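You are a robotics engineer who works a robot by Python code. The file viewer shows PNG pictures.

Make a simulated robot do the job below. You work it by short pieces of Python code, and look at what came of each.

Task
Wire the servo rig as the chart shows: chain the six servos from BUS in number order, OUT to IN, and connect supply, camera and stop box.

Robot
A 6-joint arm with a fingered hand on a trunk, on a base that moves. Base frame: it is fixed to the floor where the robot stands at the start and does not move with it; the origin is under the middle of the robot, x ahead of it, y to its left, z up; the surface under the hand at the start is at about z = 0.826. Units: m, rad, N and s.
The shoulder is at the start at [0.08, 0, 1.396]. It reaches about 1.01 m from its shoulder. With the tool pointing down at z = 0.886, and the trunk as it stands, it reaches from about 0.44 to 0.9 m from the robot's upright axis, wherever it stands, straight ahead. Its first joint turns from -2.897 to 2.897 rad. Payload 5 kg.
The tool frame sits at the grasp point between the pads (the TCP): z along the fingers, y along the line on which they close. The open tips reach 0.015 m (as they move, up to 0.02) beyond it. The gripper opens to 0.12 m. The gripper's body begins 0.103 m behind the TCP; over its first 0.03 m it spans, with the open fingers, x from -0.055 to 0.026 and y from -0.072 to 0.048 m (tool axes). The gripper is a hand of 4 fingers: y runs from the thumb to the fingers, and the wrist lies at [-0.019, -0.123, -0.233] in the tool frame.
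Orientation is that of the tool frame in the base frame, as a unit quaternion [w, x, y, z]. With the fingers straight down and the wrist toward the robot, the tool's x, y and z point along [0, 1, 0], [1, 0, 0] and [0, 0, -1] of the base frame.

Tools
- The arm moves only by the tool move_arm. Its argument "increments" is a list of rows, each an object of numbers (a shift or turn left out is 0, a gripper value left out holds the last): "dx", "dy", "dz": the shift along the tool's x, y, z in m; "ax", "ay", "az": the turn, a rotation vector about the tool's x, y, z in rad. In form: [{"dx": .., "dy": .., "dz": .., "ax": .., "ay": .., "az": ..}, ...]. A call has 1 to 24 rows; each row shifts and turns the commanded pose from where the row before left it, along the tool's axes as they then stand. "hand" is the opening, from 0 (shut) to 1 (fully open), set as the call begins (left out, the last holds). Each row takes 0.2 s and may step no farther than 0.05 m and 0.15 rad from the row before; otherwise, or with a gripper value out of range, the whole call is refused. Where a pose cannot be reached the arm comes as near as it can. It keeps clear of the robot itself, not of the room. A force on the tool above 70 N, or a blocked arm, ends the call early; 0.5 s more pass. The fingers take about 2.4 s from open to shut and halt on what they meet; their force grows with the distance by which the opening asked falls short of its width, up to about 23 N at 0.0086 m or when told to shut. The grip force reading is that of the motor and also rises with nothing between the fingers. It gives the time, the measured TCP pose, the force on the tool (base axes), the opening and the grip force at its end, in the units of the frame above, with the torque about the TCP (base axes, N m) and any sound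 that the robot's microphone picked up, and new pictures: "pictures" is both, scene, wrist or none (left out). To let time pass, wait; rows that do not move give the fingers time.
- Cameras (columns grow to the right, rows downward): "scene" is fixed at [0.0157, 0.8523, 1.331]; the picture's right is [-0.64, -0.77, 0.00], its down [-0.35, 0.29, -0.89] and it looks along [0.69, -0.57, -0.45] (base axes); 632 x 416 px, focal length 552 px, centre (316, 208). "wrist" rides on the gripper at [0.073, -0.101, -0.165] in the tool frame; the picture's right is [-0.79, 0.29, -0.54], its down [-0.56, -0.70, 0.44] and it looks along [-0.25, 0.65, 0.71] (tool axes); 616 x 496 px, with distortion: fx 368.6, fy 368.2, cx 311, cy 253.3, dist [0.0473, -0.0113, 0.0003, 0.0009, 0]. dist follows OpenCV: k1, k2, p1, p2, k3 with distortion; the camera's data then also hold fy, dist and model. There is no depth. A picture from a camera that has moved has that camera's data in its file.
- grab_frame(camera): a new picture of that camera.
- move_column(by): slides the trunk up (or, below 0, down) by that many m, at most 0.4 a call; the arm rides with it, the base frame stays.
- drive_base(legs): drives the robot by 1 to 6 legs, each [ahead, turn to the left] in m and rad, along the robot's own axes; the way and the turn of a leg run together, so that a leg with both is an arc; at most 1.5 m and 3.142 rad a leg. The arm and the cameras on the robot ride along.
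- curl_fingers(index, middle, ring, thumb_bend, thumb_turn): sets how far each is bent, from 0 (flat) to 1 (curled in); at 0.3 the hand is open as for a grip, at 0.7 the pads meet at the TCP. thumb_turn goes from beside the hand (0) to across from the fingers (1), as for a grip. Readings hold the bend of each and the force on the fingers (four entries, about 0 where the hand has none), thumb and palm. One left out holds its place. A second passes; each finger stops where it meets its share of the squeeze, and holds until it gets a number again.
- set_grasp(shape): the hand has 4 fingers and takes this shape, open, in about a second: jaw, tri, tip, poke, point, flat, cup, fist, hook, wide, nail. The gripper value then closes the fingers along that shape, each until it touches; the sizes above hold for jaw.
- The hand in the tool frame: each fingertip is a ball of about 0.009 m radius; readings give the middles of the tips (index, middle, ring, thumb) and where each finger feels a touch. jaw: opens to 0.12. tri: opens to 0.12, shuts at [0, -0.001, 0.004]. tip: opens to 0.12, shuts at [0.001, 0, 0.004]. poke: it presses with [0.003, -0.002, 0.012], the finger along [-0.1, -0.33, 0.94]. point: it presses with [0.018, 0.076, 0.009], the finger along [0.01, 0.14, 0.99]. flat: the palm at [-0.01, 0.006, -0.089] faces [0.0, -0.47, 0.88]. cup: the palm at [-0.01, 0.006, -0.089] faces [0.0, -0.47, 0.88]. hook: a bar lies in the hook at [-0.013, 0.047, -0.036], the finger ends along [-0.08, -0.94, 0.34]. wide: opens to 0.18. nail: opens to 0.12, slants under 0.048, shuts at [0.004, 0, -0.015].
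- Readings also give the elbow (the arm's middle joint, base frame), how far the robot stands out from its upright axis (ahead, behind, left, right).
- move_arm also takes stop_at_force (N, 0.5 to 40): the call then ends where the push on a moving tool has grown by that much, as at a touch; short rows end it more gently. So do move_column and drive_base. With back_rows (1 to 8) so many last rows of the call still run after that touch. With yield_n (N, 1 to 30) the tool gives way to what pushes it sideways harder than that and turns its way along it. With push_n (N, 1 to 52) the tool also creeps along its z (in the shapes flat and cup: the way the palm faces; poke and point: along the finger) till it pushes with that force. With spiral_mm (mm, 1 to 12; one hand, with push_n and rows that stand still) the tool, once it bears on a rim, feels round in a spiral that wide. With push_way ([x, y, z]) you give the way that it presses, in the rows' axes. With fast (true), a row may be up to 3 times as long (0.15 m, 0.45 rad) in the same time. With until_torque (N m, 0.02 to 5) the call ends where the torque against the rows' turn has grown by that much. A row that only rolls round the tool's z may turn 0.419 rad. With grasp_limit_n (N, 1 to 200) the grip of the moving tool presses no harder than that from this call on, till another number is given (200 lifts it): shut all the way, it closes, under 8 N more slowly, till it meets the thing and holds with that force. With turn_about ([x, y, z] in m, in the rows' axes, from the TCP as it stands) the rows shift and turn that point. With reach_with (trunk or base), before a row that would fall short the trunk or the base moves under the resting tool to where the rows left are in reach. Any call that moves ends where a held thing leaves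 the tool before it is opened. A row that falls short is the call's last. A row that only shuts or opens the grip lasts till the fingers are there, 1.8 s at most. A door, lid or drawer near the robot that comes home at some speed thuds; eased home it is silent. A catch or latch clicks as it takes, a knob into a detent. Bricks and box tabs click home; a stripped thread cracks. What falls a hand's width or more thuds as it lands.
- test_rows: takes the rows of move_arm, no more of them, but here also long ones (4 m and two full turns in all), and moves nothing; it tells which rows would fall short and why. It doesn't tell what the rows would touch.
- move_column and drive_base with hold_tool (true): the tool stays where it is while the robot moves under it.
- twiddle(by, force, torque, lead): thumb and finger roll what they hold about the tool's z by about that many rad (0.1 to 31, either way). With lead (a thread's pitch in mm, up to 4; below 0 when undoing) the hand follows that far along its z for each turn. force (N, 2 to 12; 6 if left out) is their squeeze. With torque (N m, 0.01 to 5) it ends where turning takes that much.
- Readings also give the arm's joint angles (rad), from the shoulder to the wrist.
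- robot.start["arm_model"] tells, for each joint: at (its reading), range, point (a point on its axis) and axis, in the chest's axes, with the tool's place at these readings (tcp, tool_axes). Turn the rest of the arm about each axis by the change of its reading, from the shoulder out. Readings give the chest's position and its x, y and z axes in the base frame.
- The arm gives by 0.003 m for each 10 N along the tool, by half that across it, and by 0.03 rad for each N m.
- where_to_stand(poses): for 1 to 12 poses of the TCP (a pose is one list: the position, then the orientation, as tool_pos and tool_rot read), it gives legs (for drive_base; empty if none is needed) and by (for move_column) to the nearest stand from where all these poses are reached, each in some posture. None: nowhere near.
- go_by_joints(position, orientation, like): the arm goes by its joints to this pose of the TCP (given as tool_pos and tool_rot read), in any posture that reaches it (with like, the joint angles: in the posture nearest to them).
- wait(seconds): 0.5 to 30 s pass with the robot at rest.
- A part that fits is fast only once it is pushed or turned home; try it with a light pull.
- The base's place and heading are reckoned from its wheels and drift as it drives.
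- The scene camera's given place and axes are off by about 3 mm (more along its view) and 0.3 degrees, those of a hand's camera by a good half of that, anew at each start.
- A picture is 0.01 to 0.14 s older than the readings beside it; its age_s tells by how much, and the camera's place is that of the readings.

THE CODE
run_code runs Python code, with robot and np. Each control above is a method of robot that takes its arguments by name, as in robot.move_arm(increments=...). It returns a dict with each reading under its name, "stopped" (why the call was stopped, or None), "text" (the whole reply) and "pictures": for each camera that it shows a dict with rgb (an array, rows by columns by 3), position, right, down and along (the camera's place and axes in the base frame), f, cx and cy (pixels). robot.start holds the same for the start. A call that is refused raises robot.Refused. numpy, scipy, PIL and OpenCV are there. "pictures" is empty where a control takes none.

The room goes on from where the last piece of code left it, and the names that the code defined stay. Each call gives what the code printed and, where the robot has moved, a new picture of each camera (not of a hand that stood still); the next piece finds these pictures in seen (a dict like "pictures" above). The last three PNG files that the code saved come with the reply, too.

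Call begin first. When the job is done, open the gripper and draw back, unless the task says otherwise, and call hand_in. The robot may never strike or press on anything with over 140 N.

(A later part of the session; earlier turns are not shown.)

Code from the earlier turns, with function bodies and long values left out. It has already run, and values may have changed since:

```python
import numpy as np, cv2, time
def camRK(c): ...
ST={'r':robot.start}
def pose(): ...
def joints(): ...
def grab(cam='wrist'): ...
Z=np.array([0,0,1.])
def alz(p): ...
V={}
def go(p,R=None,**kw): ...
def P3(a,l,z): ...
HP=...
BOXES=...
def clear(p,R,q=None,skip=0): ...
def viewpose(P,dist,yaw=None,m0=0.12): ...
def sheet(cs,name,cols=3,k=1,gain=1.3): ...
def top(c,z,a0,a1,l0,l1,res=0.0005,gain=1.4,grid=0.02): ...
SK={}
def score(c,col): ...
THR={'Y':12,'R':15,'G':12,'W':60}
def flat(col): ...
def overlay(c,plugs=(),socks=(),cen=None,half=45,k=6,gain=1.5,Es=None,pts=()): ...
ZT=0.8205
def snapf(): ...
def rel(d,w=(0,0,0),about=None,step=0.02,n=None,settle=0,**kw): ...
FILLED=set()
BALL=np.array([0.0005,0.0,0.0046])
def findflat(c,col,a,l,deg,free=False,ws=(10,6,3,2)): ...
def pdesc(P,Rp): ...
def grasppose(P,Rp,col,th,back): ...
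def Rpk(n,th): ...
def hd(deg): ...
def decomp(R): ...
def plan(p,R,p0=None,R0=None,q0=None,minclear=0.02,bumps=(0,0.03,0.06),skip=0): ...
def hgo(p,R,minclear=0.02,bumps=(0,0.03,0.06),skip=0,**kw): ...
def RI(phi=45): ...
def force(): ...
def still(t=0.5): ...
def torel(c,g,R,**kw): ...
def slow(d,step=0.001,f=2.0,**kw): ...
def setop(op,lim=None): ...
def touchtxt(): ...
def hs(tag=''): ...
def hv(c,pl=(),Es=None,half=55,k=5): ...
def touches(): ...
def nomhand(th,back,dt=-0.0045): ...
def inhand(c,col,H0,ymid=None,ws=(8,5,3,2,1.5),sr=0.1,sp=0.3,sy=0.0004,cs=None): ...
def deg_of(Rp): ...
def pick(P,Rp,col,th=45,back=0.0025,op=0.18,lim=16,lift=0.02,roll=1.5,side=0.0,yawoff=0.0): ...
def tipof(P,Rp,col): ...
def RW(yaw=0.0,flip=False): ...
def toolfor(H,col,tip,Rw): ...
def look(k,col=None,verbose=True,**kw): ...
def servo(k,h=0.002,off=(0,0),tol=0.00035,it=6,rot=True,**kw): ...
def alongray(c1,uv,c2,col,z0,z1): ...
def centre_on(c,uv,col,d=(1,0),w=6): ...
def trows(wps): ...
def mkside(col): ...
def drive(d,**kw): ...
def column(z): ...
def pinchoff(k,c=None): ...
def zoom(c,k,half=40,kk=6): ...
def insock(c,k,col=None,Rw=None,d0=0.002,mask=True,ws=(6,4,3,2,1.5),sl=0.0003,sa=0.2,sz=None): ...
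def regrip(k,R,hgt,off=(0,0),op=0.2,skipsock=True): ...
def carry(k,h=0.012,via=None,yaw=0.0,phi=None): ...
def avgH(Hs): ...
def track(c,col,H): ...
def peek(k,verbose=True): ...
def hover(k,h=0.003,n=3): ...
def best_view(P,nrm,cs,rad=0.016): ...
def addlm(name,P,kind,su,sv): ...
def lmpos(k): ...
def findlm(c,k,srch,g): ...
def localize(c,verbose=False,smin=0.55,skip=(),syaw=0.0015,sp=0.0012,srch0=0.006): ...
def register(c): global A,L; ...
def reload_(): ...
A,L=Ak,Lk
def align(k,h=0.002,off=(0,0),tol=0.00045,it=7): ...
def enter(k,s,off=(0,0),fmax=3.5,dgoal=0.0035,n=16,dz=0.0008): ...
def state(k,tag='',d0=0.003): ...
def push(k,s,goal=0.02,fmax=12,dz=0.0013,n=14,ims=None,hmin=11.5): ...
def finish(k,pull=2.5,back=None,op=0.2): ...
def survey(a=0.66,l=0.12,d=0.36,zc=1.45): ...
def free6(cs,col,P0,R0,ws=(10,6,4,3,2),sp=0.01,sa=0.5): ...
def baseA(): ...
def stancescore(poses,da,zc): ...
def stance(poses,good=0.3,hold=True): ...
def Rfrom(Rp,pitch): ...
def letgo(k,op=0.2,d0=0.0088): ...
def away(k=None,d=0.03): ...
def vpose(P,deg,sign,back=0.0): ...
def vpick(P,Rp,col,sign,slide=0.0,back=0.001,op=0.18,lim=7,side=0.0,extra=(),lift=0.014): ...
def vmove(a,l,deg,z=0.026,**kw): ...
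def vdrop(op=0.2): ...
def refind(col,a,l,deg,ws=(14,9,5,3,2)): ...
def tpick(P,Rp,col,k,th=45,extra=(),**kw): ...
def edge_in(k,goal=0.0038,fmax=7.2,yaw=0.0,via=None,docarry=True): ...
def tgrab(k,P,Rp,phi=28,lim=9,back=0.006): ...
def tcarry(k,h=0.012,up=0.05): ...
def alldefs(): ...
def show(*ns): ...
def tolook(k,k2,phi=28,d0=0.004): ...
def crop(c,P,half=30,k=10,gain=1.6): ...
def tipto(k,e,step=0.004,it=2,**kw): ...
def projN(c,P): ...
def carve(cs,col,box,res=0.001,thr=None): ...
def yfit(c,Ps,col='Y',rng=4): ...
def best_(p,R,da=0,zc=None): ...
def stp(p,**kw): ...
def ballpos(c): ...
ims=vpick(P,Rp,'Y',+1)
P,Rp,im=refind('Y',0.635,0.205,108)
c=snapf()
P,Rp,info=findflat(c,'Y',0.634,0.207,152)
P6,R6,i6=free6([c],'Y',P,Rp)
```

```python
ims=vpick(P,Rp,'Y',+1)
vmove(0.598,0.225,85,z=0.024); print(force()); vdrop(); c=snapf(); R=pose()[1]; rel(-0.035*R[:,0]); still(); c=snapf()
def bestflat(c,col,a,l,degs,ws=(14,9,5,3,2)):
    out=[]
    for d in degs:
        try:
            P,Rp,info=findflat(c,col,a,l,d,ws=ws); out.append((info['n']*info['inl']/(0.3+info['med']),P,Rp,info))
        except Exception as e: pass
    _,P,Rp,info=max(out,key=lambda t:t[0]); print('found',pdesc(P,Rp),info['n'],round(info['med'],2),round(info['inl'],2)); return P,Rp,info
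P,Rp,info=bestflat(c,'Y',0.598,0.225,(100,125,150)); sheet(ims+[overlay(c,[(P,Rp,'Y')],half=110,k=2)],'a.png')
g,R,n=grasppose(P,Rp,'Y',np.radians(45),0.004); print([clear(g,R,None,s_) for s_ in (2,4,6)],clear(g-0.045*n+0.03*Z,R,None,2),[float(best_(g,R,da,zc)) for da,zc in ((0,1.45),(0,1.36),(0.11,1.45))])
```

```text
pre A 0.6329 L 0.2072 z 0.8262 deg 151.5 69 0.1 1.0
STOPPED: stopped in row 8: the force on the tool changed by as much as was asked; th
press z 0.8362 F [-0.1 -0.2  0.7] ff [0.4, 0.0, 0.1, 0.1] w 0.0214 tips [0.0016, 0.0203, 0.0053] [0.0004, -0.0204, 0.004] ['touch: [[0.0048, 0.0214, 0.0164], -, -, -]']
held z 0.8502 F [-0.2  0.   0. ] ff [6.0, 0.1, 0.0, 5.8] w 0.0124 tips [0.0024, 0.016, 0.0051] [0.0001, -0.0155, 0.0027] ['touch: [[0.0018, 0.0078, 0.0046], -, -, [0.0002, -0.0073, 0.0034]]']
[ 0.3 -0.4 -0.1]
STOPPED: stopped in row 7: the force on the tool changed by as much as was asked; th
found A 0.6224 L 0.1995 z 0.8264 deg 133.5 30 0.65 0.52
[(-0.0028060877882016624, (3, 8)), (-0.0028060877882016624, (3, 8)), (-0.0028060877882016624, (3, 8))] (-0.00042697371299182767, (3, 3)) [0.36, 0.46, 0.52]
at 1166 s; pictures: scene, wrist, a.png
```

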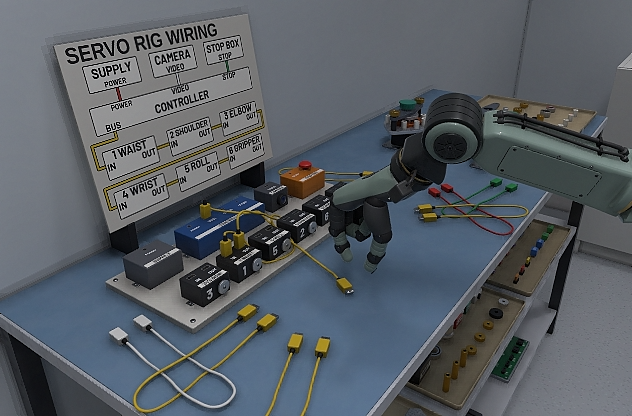

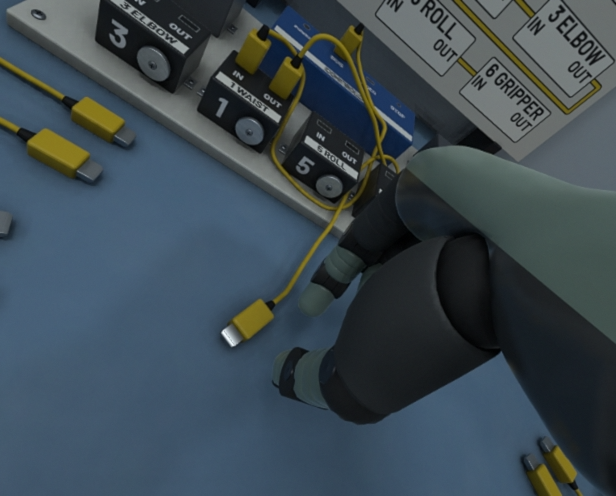

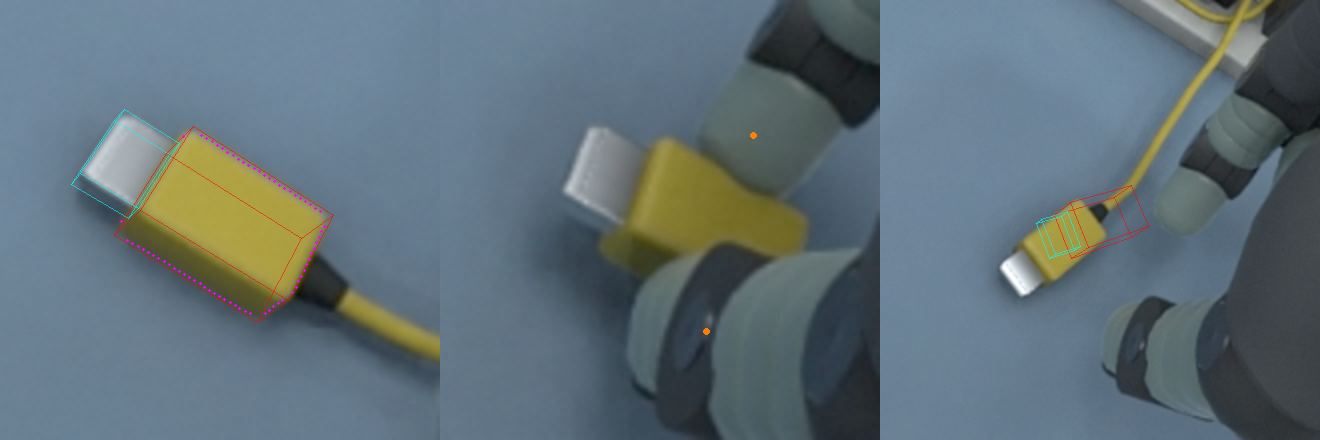

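```python
lib24='''
from scipy import ndimage as ndi
def projN(c,P):
    R,K,d=camRK(c); X=(np.asarray(P,float)-c['position'])@R.T
    uv,_=cv2.projectPoints(X.reshape(-1,1,3),np.zeros(3),np.zeros(3),K,d); return uv.reshape(-1,2)
def blobs(c,col,a,l,r=0.05,z=None,res=0.0007,thr=None):
    z=ZT+0.008 if z is None else z
    g=np.stack(np.meshgrid(np.arange(a-r,a+r,res),np.arange(l-r,l+r,res),indexing='ij'),-1); sh=g.shape[:2]; g=g.reshape(-1,2)
    uv=projN(c,g[:,:1]*A+g[:,1:]*L+z*Z); m=(ndi.map_coordinates(score(c,col),[uv[:,1],uv[:,0]],order=1)>(thr or THR[col[0]]*1.3)).reshape(sh)
    core=ndi.distance_transform_edt(m)*res>0.0036; lab,n=ndi.label(core); out=[]
    for i in range(1,n+1):
        q=g[(lab==i).ravel()]
        if len(q)*res*res<25e-6: continue
        w,v=np.linalg.eigh(np.cov(q.T)); out.append((q.mean(0),np.degrees(np.arctan2(v[1,1],v[0,1])),len(q)*res*res*1e6))
    return sorted(out,key=lambda o:np.hypot(o[0][0]-a,o[0][1]-l))
def locate(c,col,a,l,deg,r=0.05):
    m,d,ar=blobs(c,col,a,l,r)[0]; d=deg+((d-deg+90)%180-90); out=[]
    for dd in (0,-15,15):
        P,Rp,info=findflat(c,col,m[0],m[1],d+dd,ws=(9,6,3,2)); out.append((info['n']*info['inl']/(0.3+info['med']),P,Rp,info))
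    _,P,Rp,info=max(out,key=lambda t:t[0]); print('found',pdesc(P,Rp),info['n'],round(info['med'],2),round(info['inl'],2)); return P,Rp,info
def refind(col,a,l,deg):
    R=pose()[1]; rel(-0.035*R[:,0]); still(); c=snapf(); P,Rp,info=locate(c,col,a,l,deg)
    return P,Rp,overlay(c,[(P,Rp,col)],half=110,k=2)
def pickcheck(P,Rp,col,th=45):
    g,R,n=grasppose(P,Rp,col,np.radians(th),0.004); a=clear(g,R,None,6); b=clear(g-0.045*n+0.03*Z,R,None,2)
    print('clear',round(a[0],4),a[1],round(b[0],4),b[1],'reach',[round(float(stancescore([(g,R)],aa-baseA(),zc)),2) for aa,zc in ((0,1.45),(0,1.36),(0.11,1.45))]); return min(a[0],b[0])
def tipto(k,e,step=0.004,it=2,**kw):
    for i in range(it):
        s=peek(k); d=np.array(e)-s['e']
        if np.linalg.norm(d)<0.0008: break
        rel(P3(*d),step=step,settle=1,**kw)
    s=peek(k); print('tip',(s['e']*1000).round(1),'F',alz(s['F']).round(1),ST['heard']); return s
def carve(cs,col,box,res=0.001,thr=None):
    g=np.stack(np.meshgrid(*[np.arange(lo,hi,res) for lo,hi in box],indexing='ij'),-1).reshape(-1,3)
    P=g[:,:1]*A+g[:,1:2]*L+g[:,2:]*Z; v=np.full(len(P),1e9)
    for c in cs:
        uv=projN(c,P); sc=score(c,col); m=ndi.distance_transform_edt(sc>(thr or THR[col]))
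        v=np.minimum(v,ndi.map_coordinates(m,[uv[:,1],uv[:,0]],order=1,cval=0))
    return g,v
def seat(k,d0=0.004,hgt=0.0245,op=0.2):
    """the plug stands in k, hand open round it: centred width pinch, push home, let go"""
    regrip(k,pose()[1],hgt,(0,0)); setop(0,12); ST['centred']=True; still(1.0); pinch(4,True); s=state(k,d0=d0); print(*ST['log'])
    s=push(k,s,fmax=13,dz=0.0012); ims=s['ims'][-2:]
    if s['snap']:
        im,info=letgo(k,op=op); ims.append(im); away(k); still(); c,li=localize(snapf(),skip=(k,)); P,Rp,info=insock(c,k,d0=0.0088,sa=0.1); print(info['txt']); ims.append(overlay(c,[(P,Rp,ST['col'])],[k],half=60,k=4,gain=2)); ST['centred']=False
    return s,ims
'''
exec(lib24)
P,Rp,info=locate(c,'Y',0.605,0.207,150); pickcheck(P,Rp,'Y'); overlay(c,[(P,Rp,'Y')],half=60,k=4).save('a.png')
```

```text
found A 0.6083 L 0.2105 z 0.8266 deg 151.4 65 0.06 1.0
clear 0.0004 (3, 8) 0.0027 (3, 3) reach [-0.03, 0.36, 0.37]
at 1166 s; pictures: a.png
```

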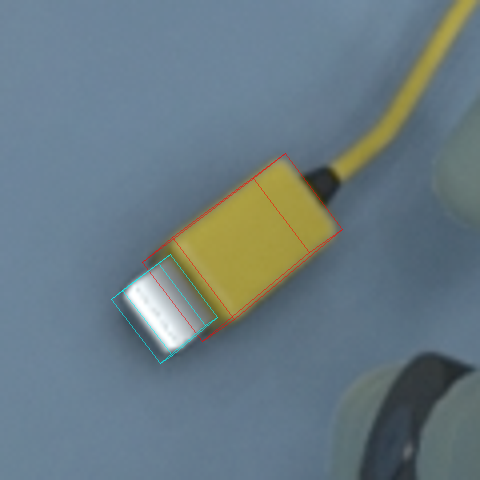

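```python
ST['centred']=False; k='2IN'
rel(0.04*Z,step=0.012)
ims=tpick(P,Rp,'Y',k,th=42); sheet(ims,'a.png')
```

```text
stance: now -0.03 -> 0.36  drive 0.048 chest 1.46
base [0.0501, 0.0117, 0.276]
pre A 0.6099 L 0.2086 z 0.8261 deg 151.3 68 0.08 1.0
STOPPED: stopped in row 8: the force on the tool changed by as much as was asked; th
press z 0.8340 F [0.1 0.1 2. ] ff [2.8, 0.0, 0.1, 0.9] w 0.0201 tips [0.0019, 0.0181, 0.0044] [0.0018, -0.0199, 0.0032] ['touch: [[-0.0051, 0.019, 0.0139], -, -, [-0.0072, -0.0223, 0.0142]]']
held z 0.8572 F [-0.1 -0.  -0. ] ff [4.8, 0.0, 0.0, 4.8] w 0.0094 tips [0.0015, 0.014, 0.0058] [-0.0002, -0.0155, 0.0037] ['touch: [[0.0023, 0.0077, 0.0046], -, -, [0.0005, -0.0078, 0.0049]]']
in hand: centre [ 0.4  0.  12.5] pitch 41.6 w [-0.124 -0.992 -0.009] pinch at(n,w,t) [-4.6  0.   6.1] n=32 med 0.05 inl 1.00
at 1187 s; pictures: scene, wrist, a.png
```

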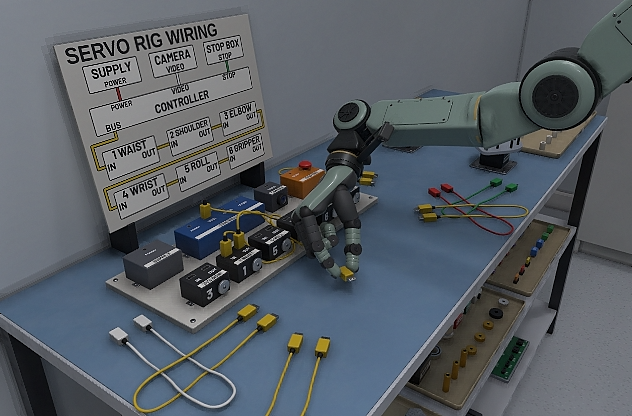

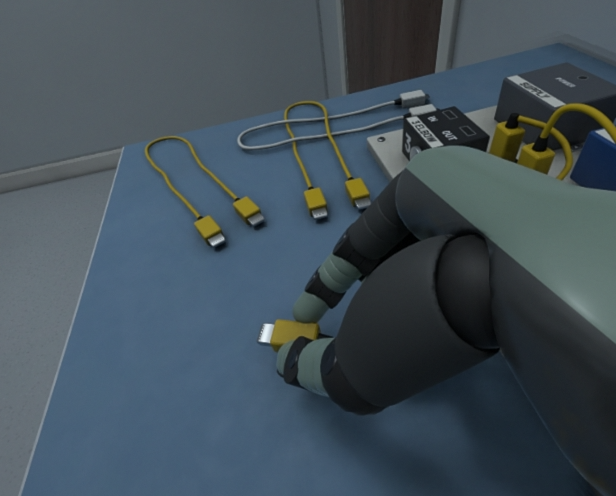

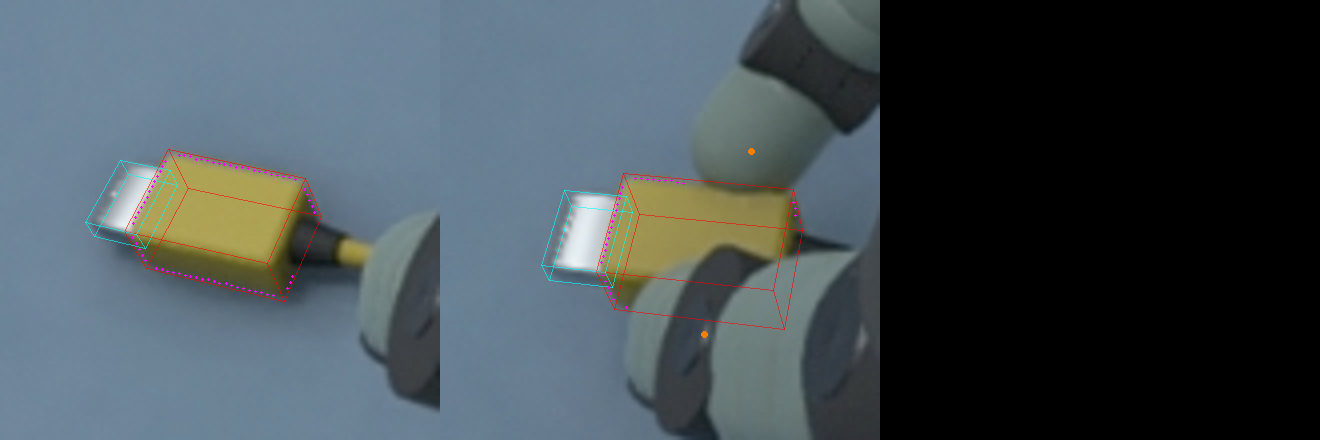

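```python
ST['heard']=[]
carry(k,h=0.016); o=look(k,sp=0.1); sheet([o['im'],crop(grab('scene'),SK[k][1]+0.02*Z,62,4)],'a.png')
```

```text
loc [ 1.  -0.3 -0.3] rot [ 0.2 -0.2 -2.5] sd [0.12 0.06 0.08] n 29 med err 0.10 max 0.54
2IN tip-socket (A,L,Z) [ 3.75  0.92 16.46] tilt [0.5 0.4 0.5] | socks 22 sd [0.12 0.08 0.08] | in hand: centre [-0.1  0.1 12.6] pitch 41.1 w [-0.124 -0.992  0.001] pinch at(n,w,t) [-4.3 -0.   6.3] n=35 med 0.09 inl 1.00
at 1196 s; pictures: scene, wrist, a.png
```

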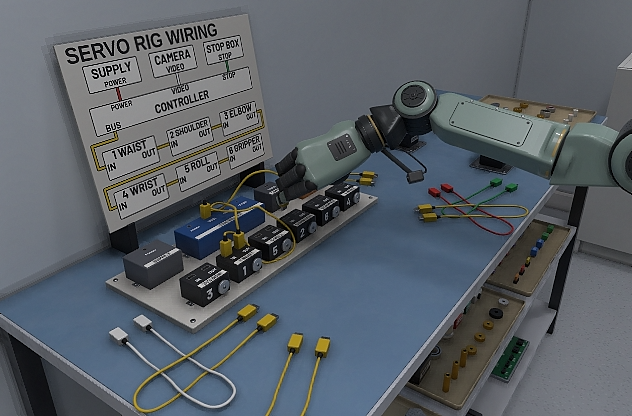

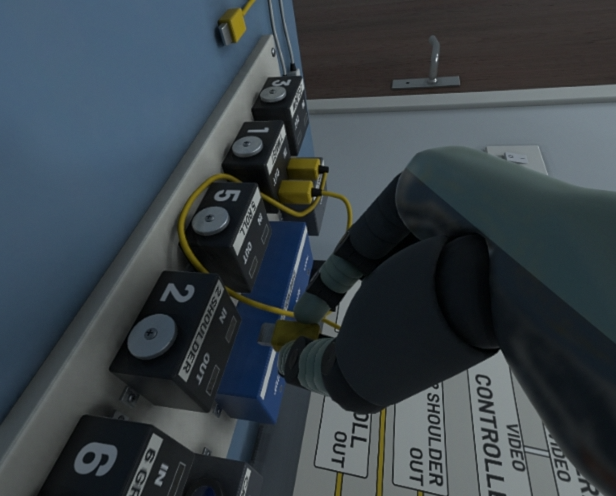

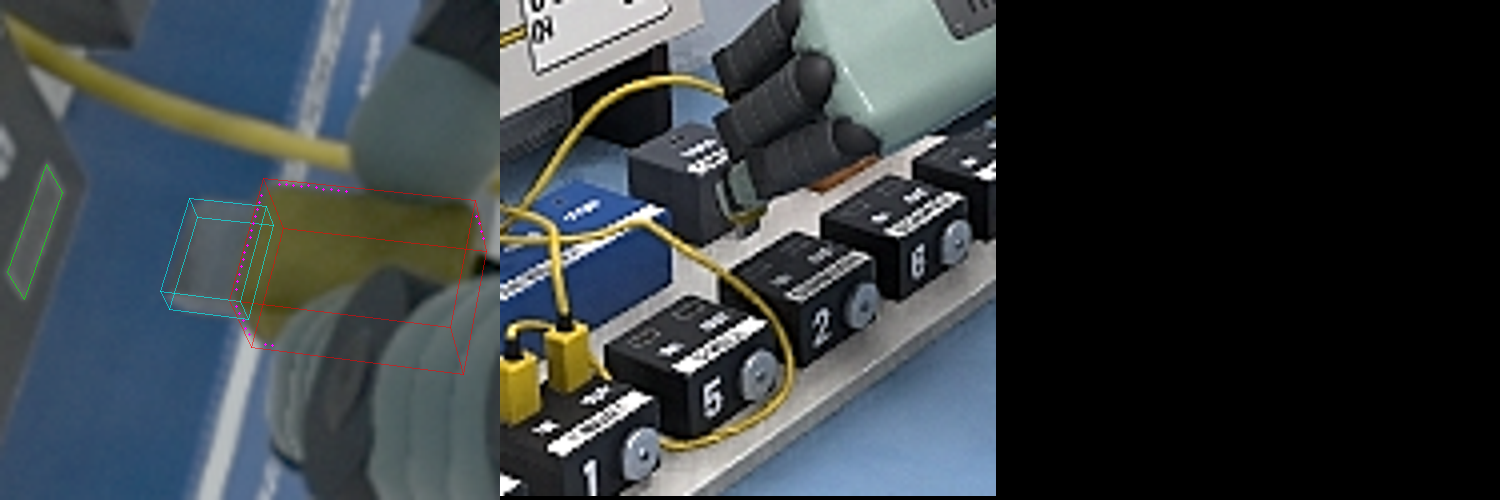

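```python
st,ims=edge_in(k,docarry=False); print(st,ST['heard']); sheet(ims,'a.png')
```

```text
2IN tip-socket (A,L,Z) [0.   0.29 2.8 ] tilt [-0.2  0.6  0.3] | socks 15 sd [0.14 0.12 0.09] | in hand: centre [-0.  -0.1 12.3] pitch 39.4 w [-0.128 -0.992  0.003] pinch at(n,w,t) [-4.5 -0.   5.8] n=34 med 0.08 inl 1.00
enter: in steps 8 tip [-0.6  0.2 -2.7] F [-1.1  0.5  3.7]
no snap [(2.6, 4.3), (3.3, 4.8), (3.8, 6.2), (3.7, 7.2), (3.9, 6.6)]   pinch [-4.3  0.3 21.4] on plug [-3.  -0.7  4. ] F [-2.1  0.3  6.6] ff 8.3 depth 3.9 lean -1 -1 yaw 1 n=30
released: depth 4.1 off [-0.  -0.1] top leans (A,L) 0.8 -0.8 yaw 2.4 sd [0.8 1.6 2.1] n=52 med 0.08 F [-0.2  0.3 -0.2]
standing []
at 1230 s; pictures: scene, wrist, a.png
```

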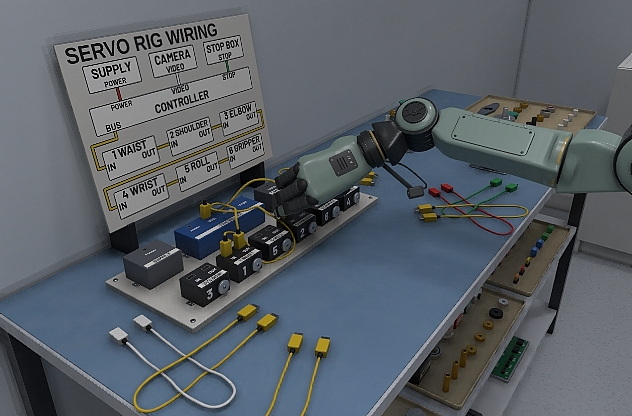

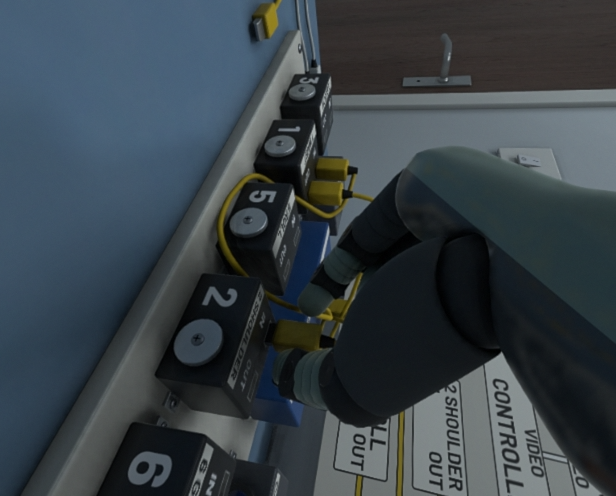

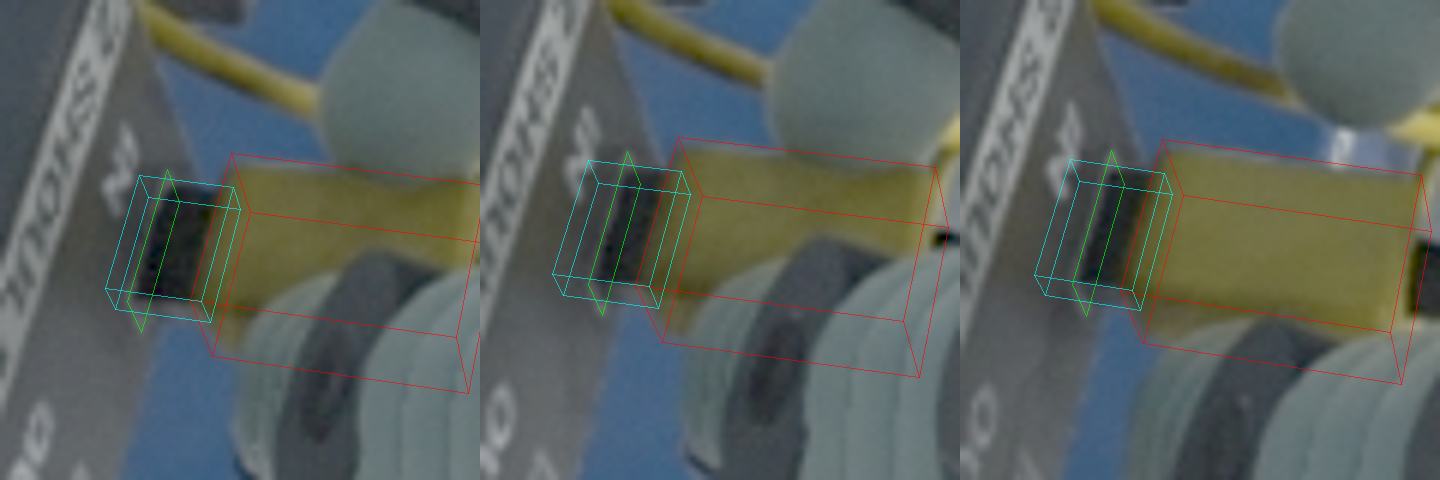

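```python
s,ims=seat(k); sheet(ims,'a.png'); print(ST['heard'],FILLED)
```

```text
regrip off [0.1 0.5 0.1] 15
  pinch [-0.9 -0.1 24.3] on plug [-6.1 -1.2  0.4] F [-0.1 -0.3  0.2] ff 10.3 depth 3.9 lean -1 -3 yaw 2 n=57
  >> heard: snap
snap [(3.8, 2.5), (4.0, 3.1), (3.9, 4.8), (4.0, 7.2), (4.3, 8.6), (6.9, 8.0), (6.8, 7.2), (8.8, 8.4), (8.9, 8.0)]   pinch [-1.2  1.2 18.6] on plug [-5.4 -0.1  2.5] F [ 0.5 -2.3  8. ] ff 9.5 depth 8.9 lean 5 3 yaw 2 n=35
released: depth 9.1 off [-0.1  0.3] top leans (A,L) 5.1 2.0 yaw 2.9 sd [0.8 1.4 1.7] n=50 med 0.11 F [-0.2 -0.2  0.2]
depth 9.1 off [-0.1  0.1] top leans (A,L) -0.3 0.5 yaw -2.0 sd [0.9 1.9 1.5] n=71 med 0.04
[] {'BUS', '1OUT', '1IN', '2IN'}
at 1259 s; pictures: scene, wrist, a.png
```

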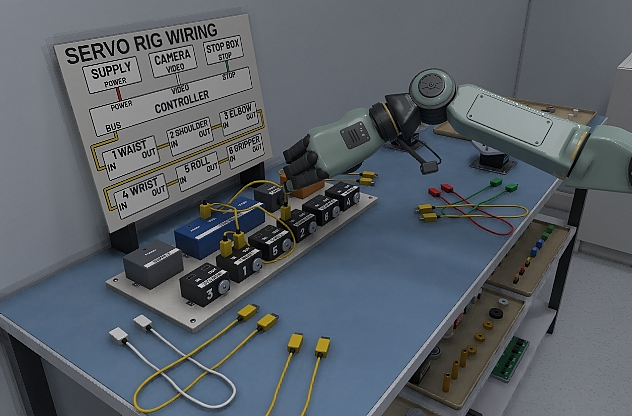

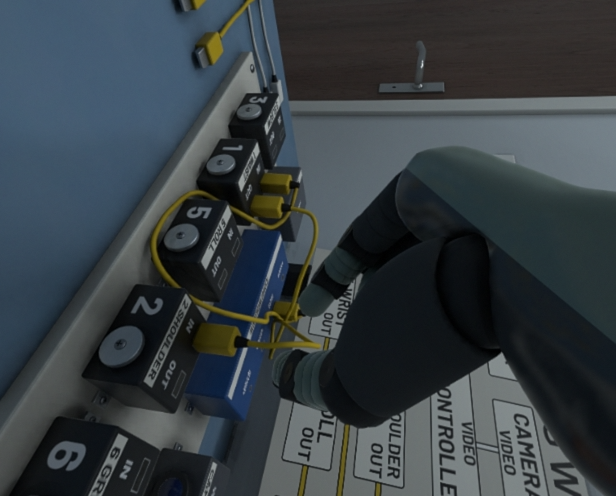

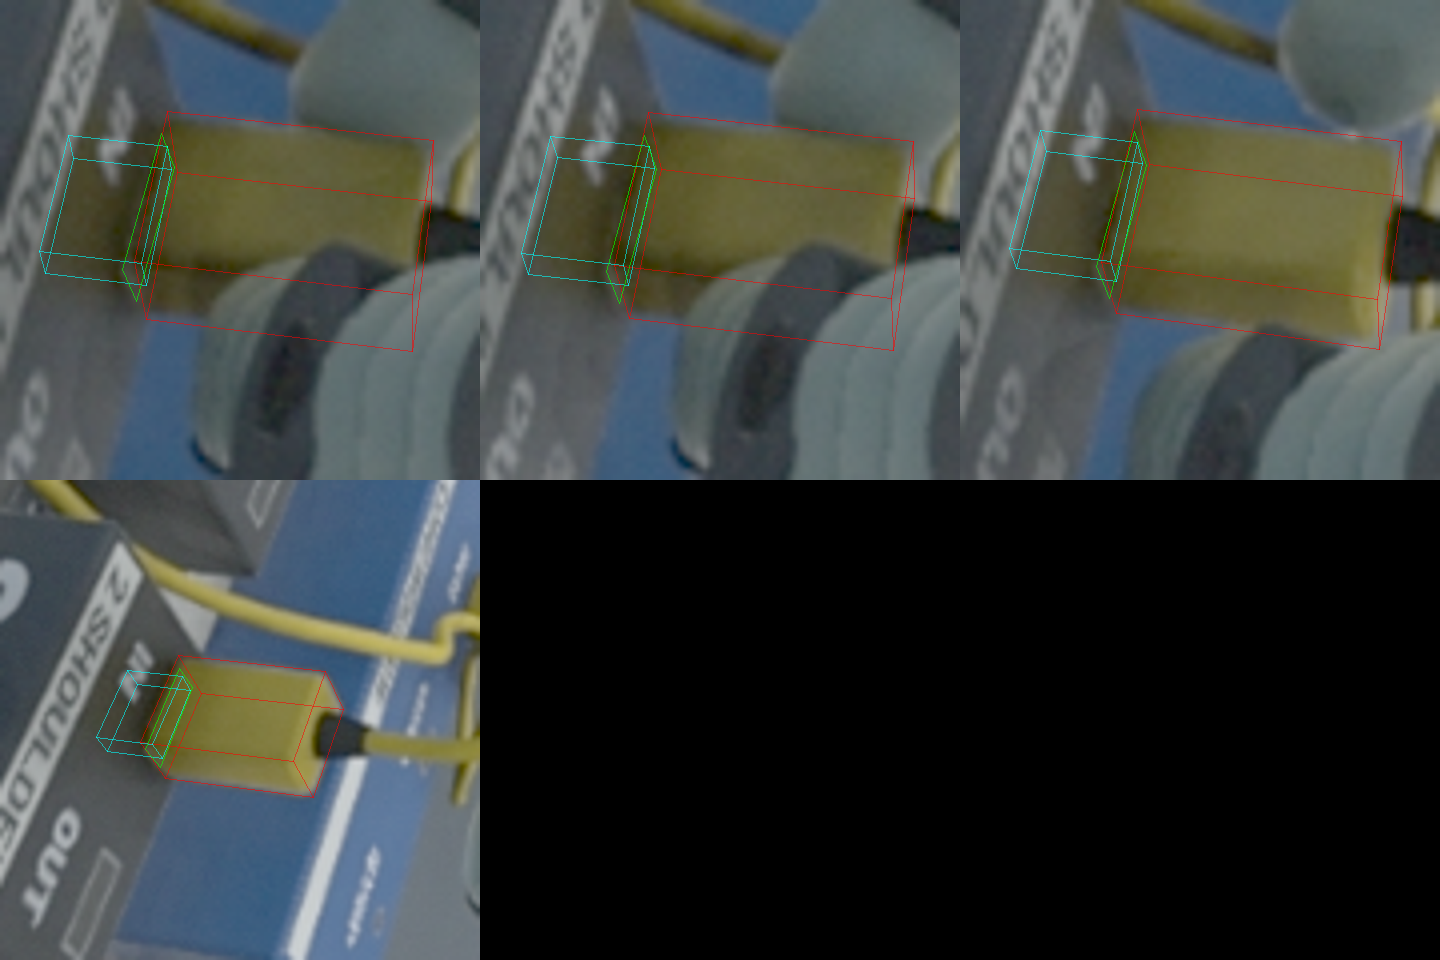

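```python
rel(-0.03*A+0.03*Z,step=0.012)
c=survey(0.78,0.10,0.38)
top(c,0.866,0.62,1.0,-0.12,0.42,res=0.0005).save('b.png')
crop(grab('scene'),P3(0.82,0.18,0.89),90,5).save('a.png')
```

```text
loc [1.6 0.1 0.1] rot [-0.5 -0.8  1. ] sd [0.18 0.14 0.23] n 30 med err 0.10 max 0.22
at 1268 s; pictures: scene, wrist, b.png, a.png
```

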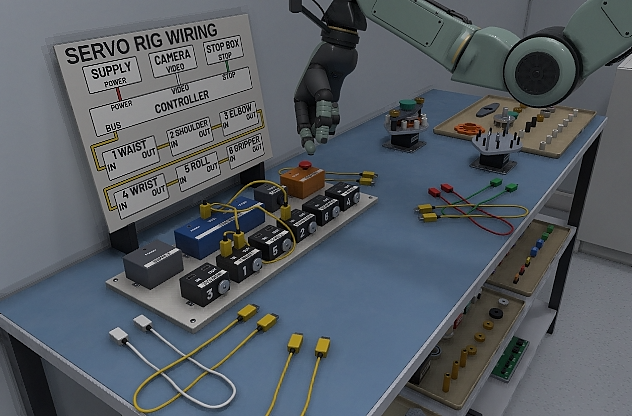

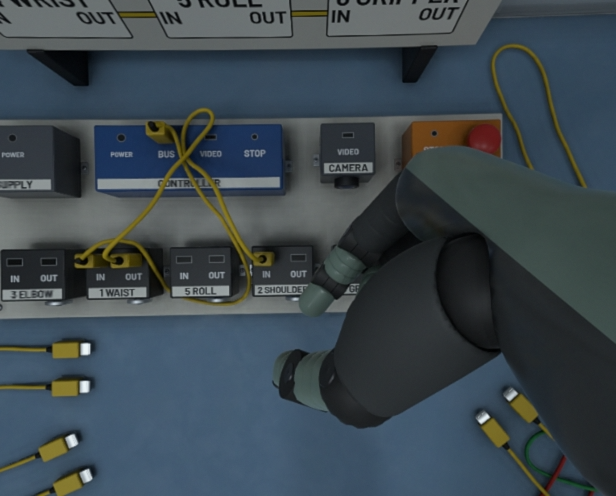

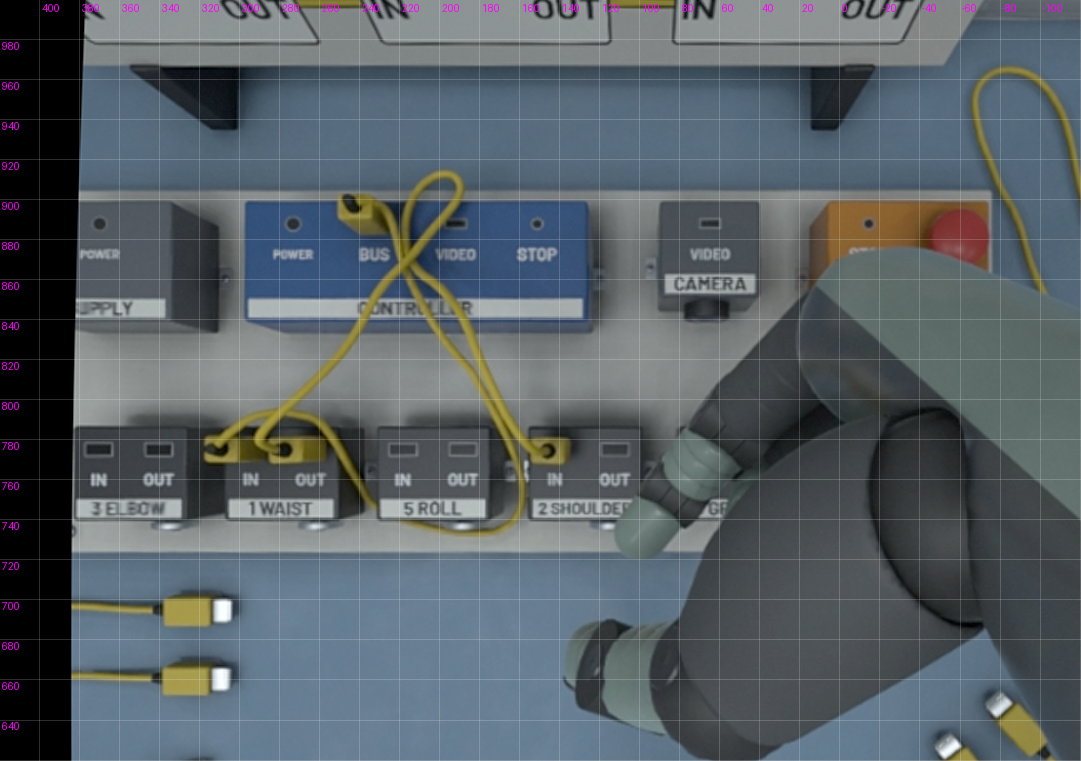

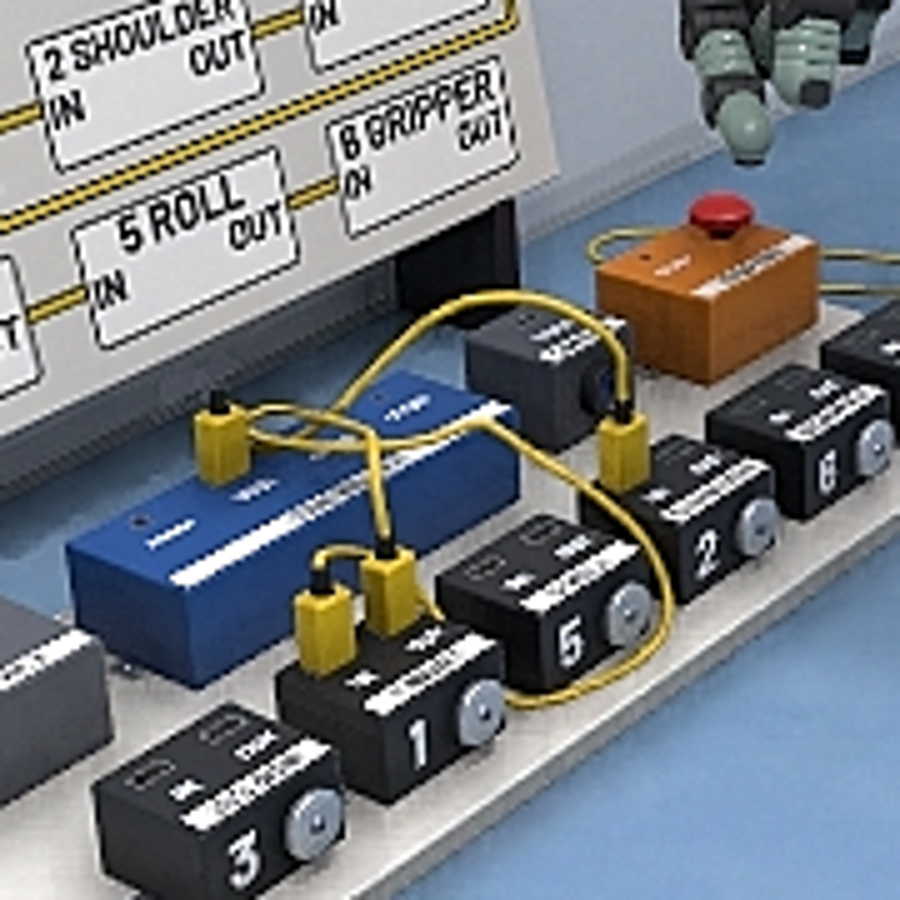

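```python
p,R=viewpose(P3(0.66,0.42,0.83),0.30); hgo(p,R); still(); c=snapf(); V['left']=c
top(c,ZT+0.003,0.50,0.84,0.28,0.58,res=0.0003,gain=1.5).save('b.png')
```

```text
at 1272 s; pictures: scene, wrist, b.png
```

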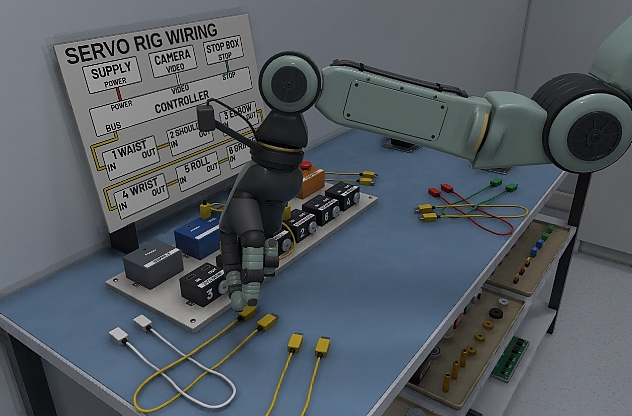

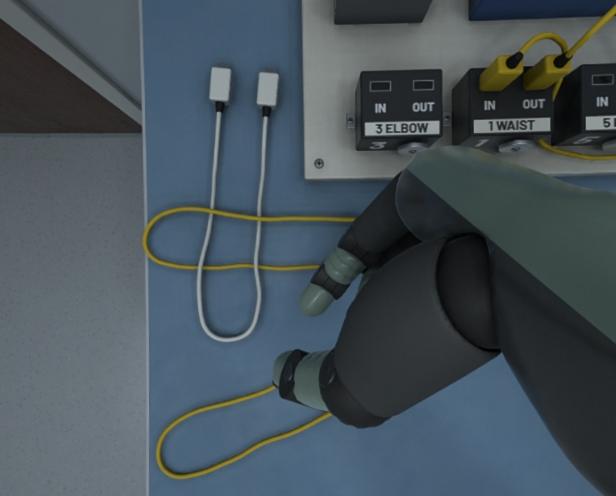

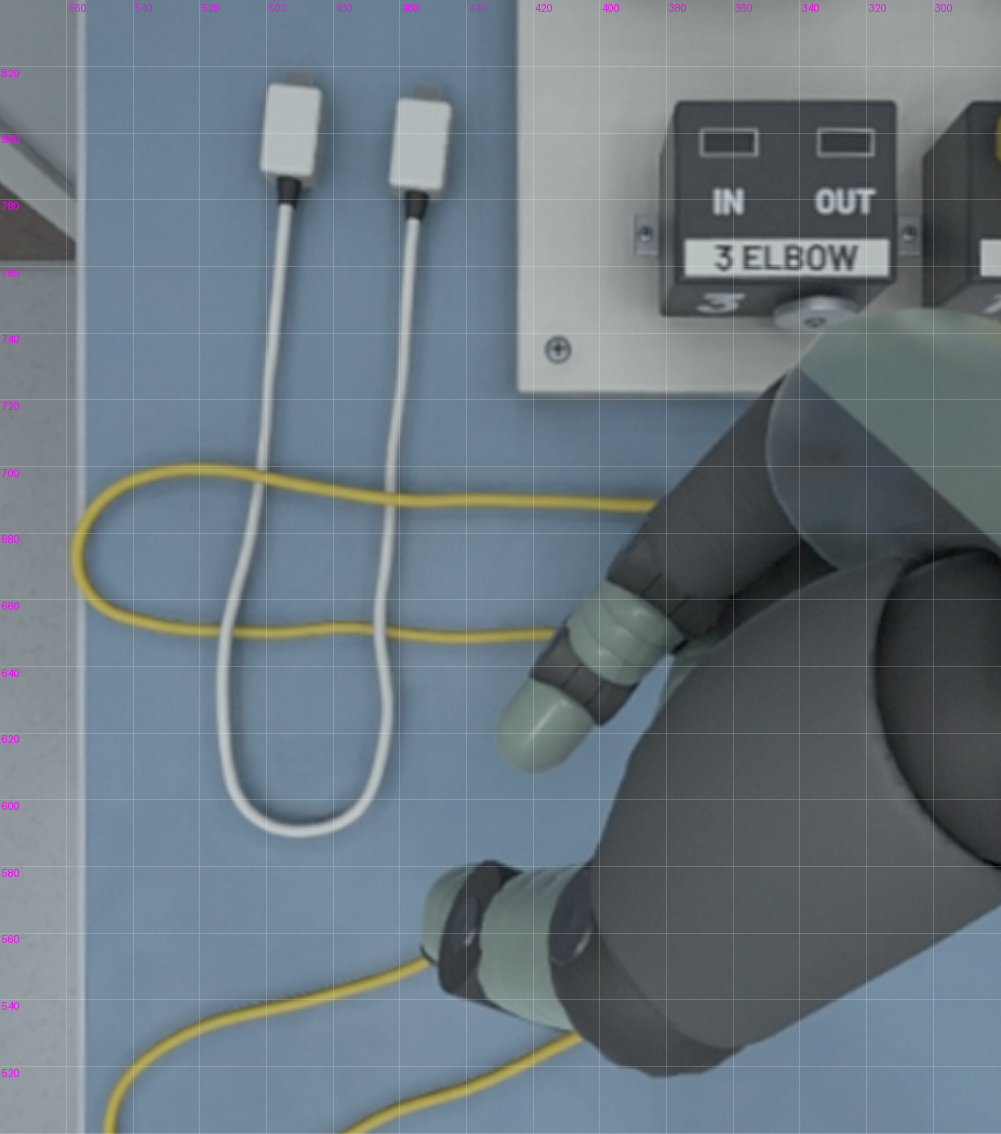

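```python
for (a_,l_) in ((0.588,0.365),(0.60,0.2),(0.60,0.05),(0.68,0.1)):
    for aa,zc in ((-0.12,1.45),(-0.06,1.45),(0,1.45),(0,1.36),(0.11,1.45),(0.11,1.36),(0.11,1.54)):
        print(a_,l_,aa,zc,[(h,float(best_(P3(a_,l_,0.835),Rpk(hd(h),np.radians(45)),aa-baseA(),zc))) for h in (-90,-67,-45,-30,-15,0)])
```

```text
0.588 0.365 -0.12 1.45 [(-90, -0.23), (-67, -0.21), (-45, -0.18), (-30, -0.14), (-15, -0.1), (0, -0.06)]
0.588 0.365 -0.06 1.45 [(-90, -0.19), (-67, -0.17), (-45, -0.13), (-30, -0.11), (-15, -0.08), (0, -0.04)]
0.588 0.365 0 1.45 [(-90, -0.16), (-67, -0.13), (-45, -0.1), (-30, -0.09), (-15, -0.06), (0, -0.03)]
0.588 0.365 0 1.36 [(-90, -0.14), (-67, -0.11), (-45, -0.07), (-30, -0.05), (-15, -0.03), (0, 0.25)]
0.588 0.365 0.11 1.45 [(-90, -0.11), (-67, -0.09), (-45, -0.07), (-30, -0.04), (-15, 0.07), (0, -0.0)]
0.588 0.365 0.11 1.36 [(-90, -0.09), (-67, -0.09), (-45, -0.05), (-30, -0.03), (-15, -0.02), (0, 0.07)]
0.588 0.365 0.11 1.54 [(-90, -0.16), (-67, -0.15), (-45, -0.13), (-30, -0.1), (-15, -0.06), (0, -0.02)]
0.6 0.2 -0.12 1.45 [(-90, -0.17), (-67, -0.14), (-45, -0.11), (-30, -0.09), (-15, -0.03), (0, 0.22)]
0.6 0.2 -0.06 1.45 [(-90, -0.13), (-67, -0.12), (-45, -0.08), (-30, -0.05), (-15, 0.01), (0, 0.29)]
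0.6 0.2 0 1.45 [(-90, -0.1), (-67, -0.08), (-45, -0.04), (-30, -0.02), (-15, 0.08), (0, 0.3)]
0.6 0.2 0 1.36 [(-90, -0.09), (-67, -0.05), (-45, -0.02), (-30, 0.03), (-15, 0.16), (0, 0.17)]
0.6 0.2 0.11 1.45 [(-90, -0.04), (-67, -0.02), (-45, -0.01), (-30, -0.04), (-15, 0.06), (0, 0.24)]
0.6 0.2 0.11 1.36 [(-90, -0.04), (-67, -0.14), (-45, -0.13), (-30, -0.07), (-15, -0.01), (0, 0.04)]
0.6 0.2 0.11 1.54 [(-90, -0.1), (-67, -0.08), (-45, -0.04), (-30, 0.16), (-15, -0.02), (0, 0.0)]
0.6 0.05 -0.12 1.45 [(-90, -0.14), (-67, -0.11), (-45, -0.07), (-30, -0.02), (-15, 0.24), (0, 0.5)]
0.6 0.05 -0.06 1.45 [(-90, -0.1), (-67, -0.07), (-45, -0.01), (-30, 0.06), (-15, 0.3), (0, 0.46)]
0.6 0.05 0 1.45 [(-90, -0.06), (-67, -0.03), (-45, -0.04), (-30, 0.11), (-15, 0.32), (0, 0.25)]
0.6 0.05 0 1.36 [(-90, -0.03), (-67, -0.05), (-45, -0.01), (-30, 0.12), (-15, 0.1), (0, 0.03)]
0.6 0.05 0.11 1.45 [(-90, -0.04), (-67, -0.06), (-45, -0.03), (-30, 0.1), (-15, 0.1), (0, -0.1)]
0.6 0.05 0.11 1.36 [(-90, -0.2), (-67, -0.17), (-45, -0.08), (-30, -0.01), (-15, 0.01), (0, -0.11)]
0.6 0.05 0.11 1.54 [(-90, -0.05), (-67, -0.01), (-45, 0.06), (-30, -0.04), (-15, 0.03), (0, 0.0)]
0.68 0.1 -0.12 1.45 [(-90, -0.21), (-67, -0.18), (-45, -0.13), (-30, -0.08), (-15, -0.04), (0, 0.2)]
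0.68 0.1 -0.06 1.45 [(-90, -0.16), (-67, -0.14), (-45, -0.08), (-30, -0.06), (-15, 0.06), (0, 0.4)]
0.68 0.1 0 1.45 [(-90, -0.13), (-67, -0.11), (-45, -0.05), (-30, -0.04), (-15, 0.21), (0, 0.45)]
0.68 0.1 0 1.36 [(-90, -0.09), (-67, -0.05), (-45, -0.04), (-30, 0.21), (-15, 0.36), (0, 0.19)]
0.68 0.1 0.11 1.45 [(-90, -0.06), (-67, -0.03), (-45, -0.02), (-30, 0.04), (-15, 0.24), (0, 0.25)]
0.68 0.1 0.11 1.36 [(-90, -0.02), (-67, -0.08), (-45, -0.05), (-30, 0.03), (-15, 0.1), (0, 0.03)]
0.68 0.1 0.11 1.54 [(-90, -0.12), (-67, -0.08), (-45, -0.03), (-30, 0.0), (-15, -0.01), (0, 0.18)]
at 1272 s; pictures: none, as the robot has not moved
```

```python
def flatpose(col,a,l,deg):
    P=P3(a,l,0); return flat(col)([P[0],P[1],np.arctan2(A[1],A[0])+np.radians(deg),0])
lib25='''
def flatpose(col,a,l,deg):
    P=P3(a,l,0); return flat(col)([P[0],P[1],np.arctan2(A[1],A[0])+np.radians(deg),0])
def vlook(col,a,l,deg,sign,op=0.18,extra=(),h=0.05):
    P,Rp=flatpose(col,a,l,deg); g,R=vpose(P,deg,sign,0.001); pre=g-0.035*R[:,0]+h*Z
    stance([(g,R),(pre+0.03*Z,R)]+list(extra),good=0.15)
    if abs(ST.get('op',0)-op)>0.001: setop(op)
    hgo(pre,R,minclear=0.012); still(); c=snapf(); P,Rp,info=locate(c,col,a,l,deg,r=0.035)
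    return P,Rp,overlay(c,[(P,Rp,col)],half=90,k=2)
def vt(a,l,deg,sign,z=0.024):
    R=Rpk(hd(deg if sign>0 else deg+180),0); return P3(a,l,ZT+z)-R@BALL,R
'''
exec(lib25)
go(pose()[0]+0.02*Z)
P,Rp,im=vlook('Y',0.553,0.35,-67,-1,extra=[vt(0.53,0.22,-60,-1),vt(0.66,0.12,20,-1)])
ims=vpick(P,Rp,'Y',-1); sheet([im]+ims,'a.png')
```

```text
stance: now 0.06 -> 0.23  drive -0.051 chest 1.45
base [-0.0007, 0.0009, 0.274]
found A 0.5536 L 0.3473 z 0.8261 deg -68.1 72 0.13 1.0
pre A 0.5519 L 0.3469 z 0.8262 deg -67.9 76 0.2 1.0
STOPPED: stopped in row 9: the force on the tool changed by as much as was asked; th
press z 0.8352 F [-0.3 -0.2  1. ] ff [0.0, 0.0, 0.0, 0.0] w 0.0247 tips [0.001, 0.0186, 0.0038] [0.0003, -0.0205, 0.0025] []
held z 0.8487 F [-0.3  0.3  0.2] ff [6.0, 0.1, 0.0, 5.9] w 0.0116 tips [0.0022, 0.0138, 0.005] [0.0001, -0.0154, 0.0035] ['touch: [[0.0021, 0.008, 0.0047], -, -, [0.0011, -0.0085, 0.004]]']
at 1291 s; pictures: scene, wrist, a.png
```

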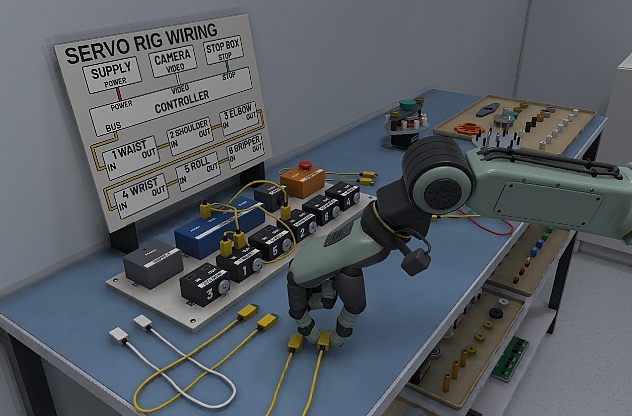

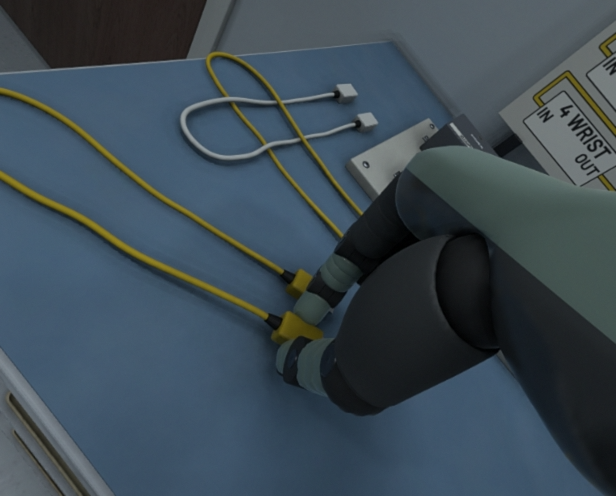

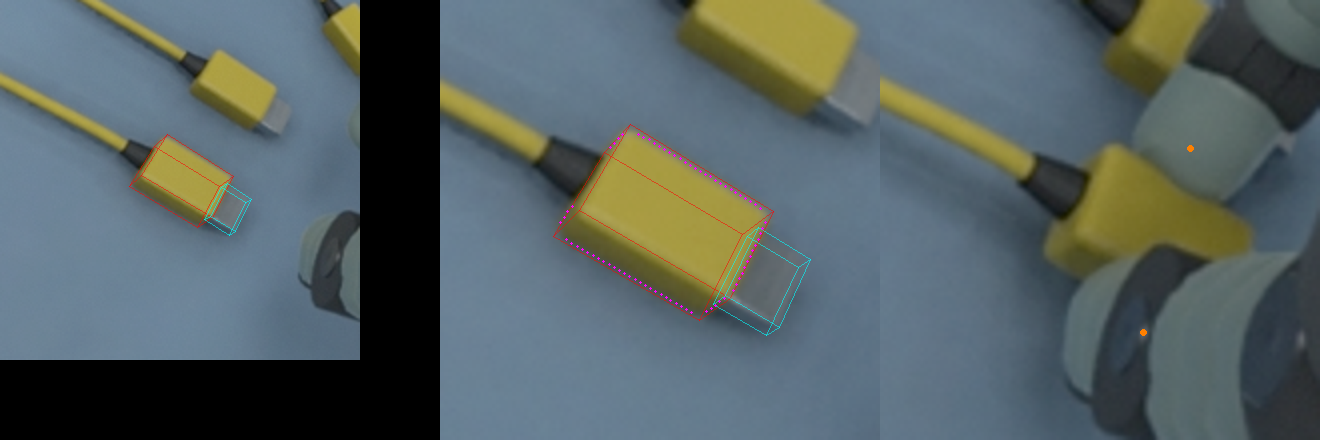

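```python
for a_,l_,d_ in ((0.535,0.26,-85),(0.535,0.14,-75),(0.58,0.085,-20),(0.665,0.095,15)):
    vmove(a_,l_,d_,z=0.022); pinch(1)
vdrop(); P,Rp,im=refind('Y',0.665,0.095,5); im.save('a.png'); pickcheck(P,Rp,'Y')
```

```text
STOPPED: stopped in row 7: the force on the tool changed by as much as was asked; th
out of reach, approached as far as the arm can: row 2 (row 2: the arm is stretched; short by 0.005 m and 0.0 rad)
found A 0.6670 L 0.0971 z 0.8264 deg -19.8 68 0.05 1.0
clear 0.0305 (0, 6) 0.0419 (0, 2) reach [0.14, 0.28, 0.17]
at 1310 s; pictures: scene, wrist, a.png
```

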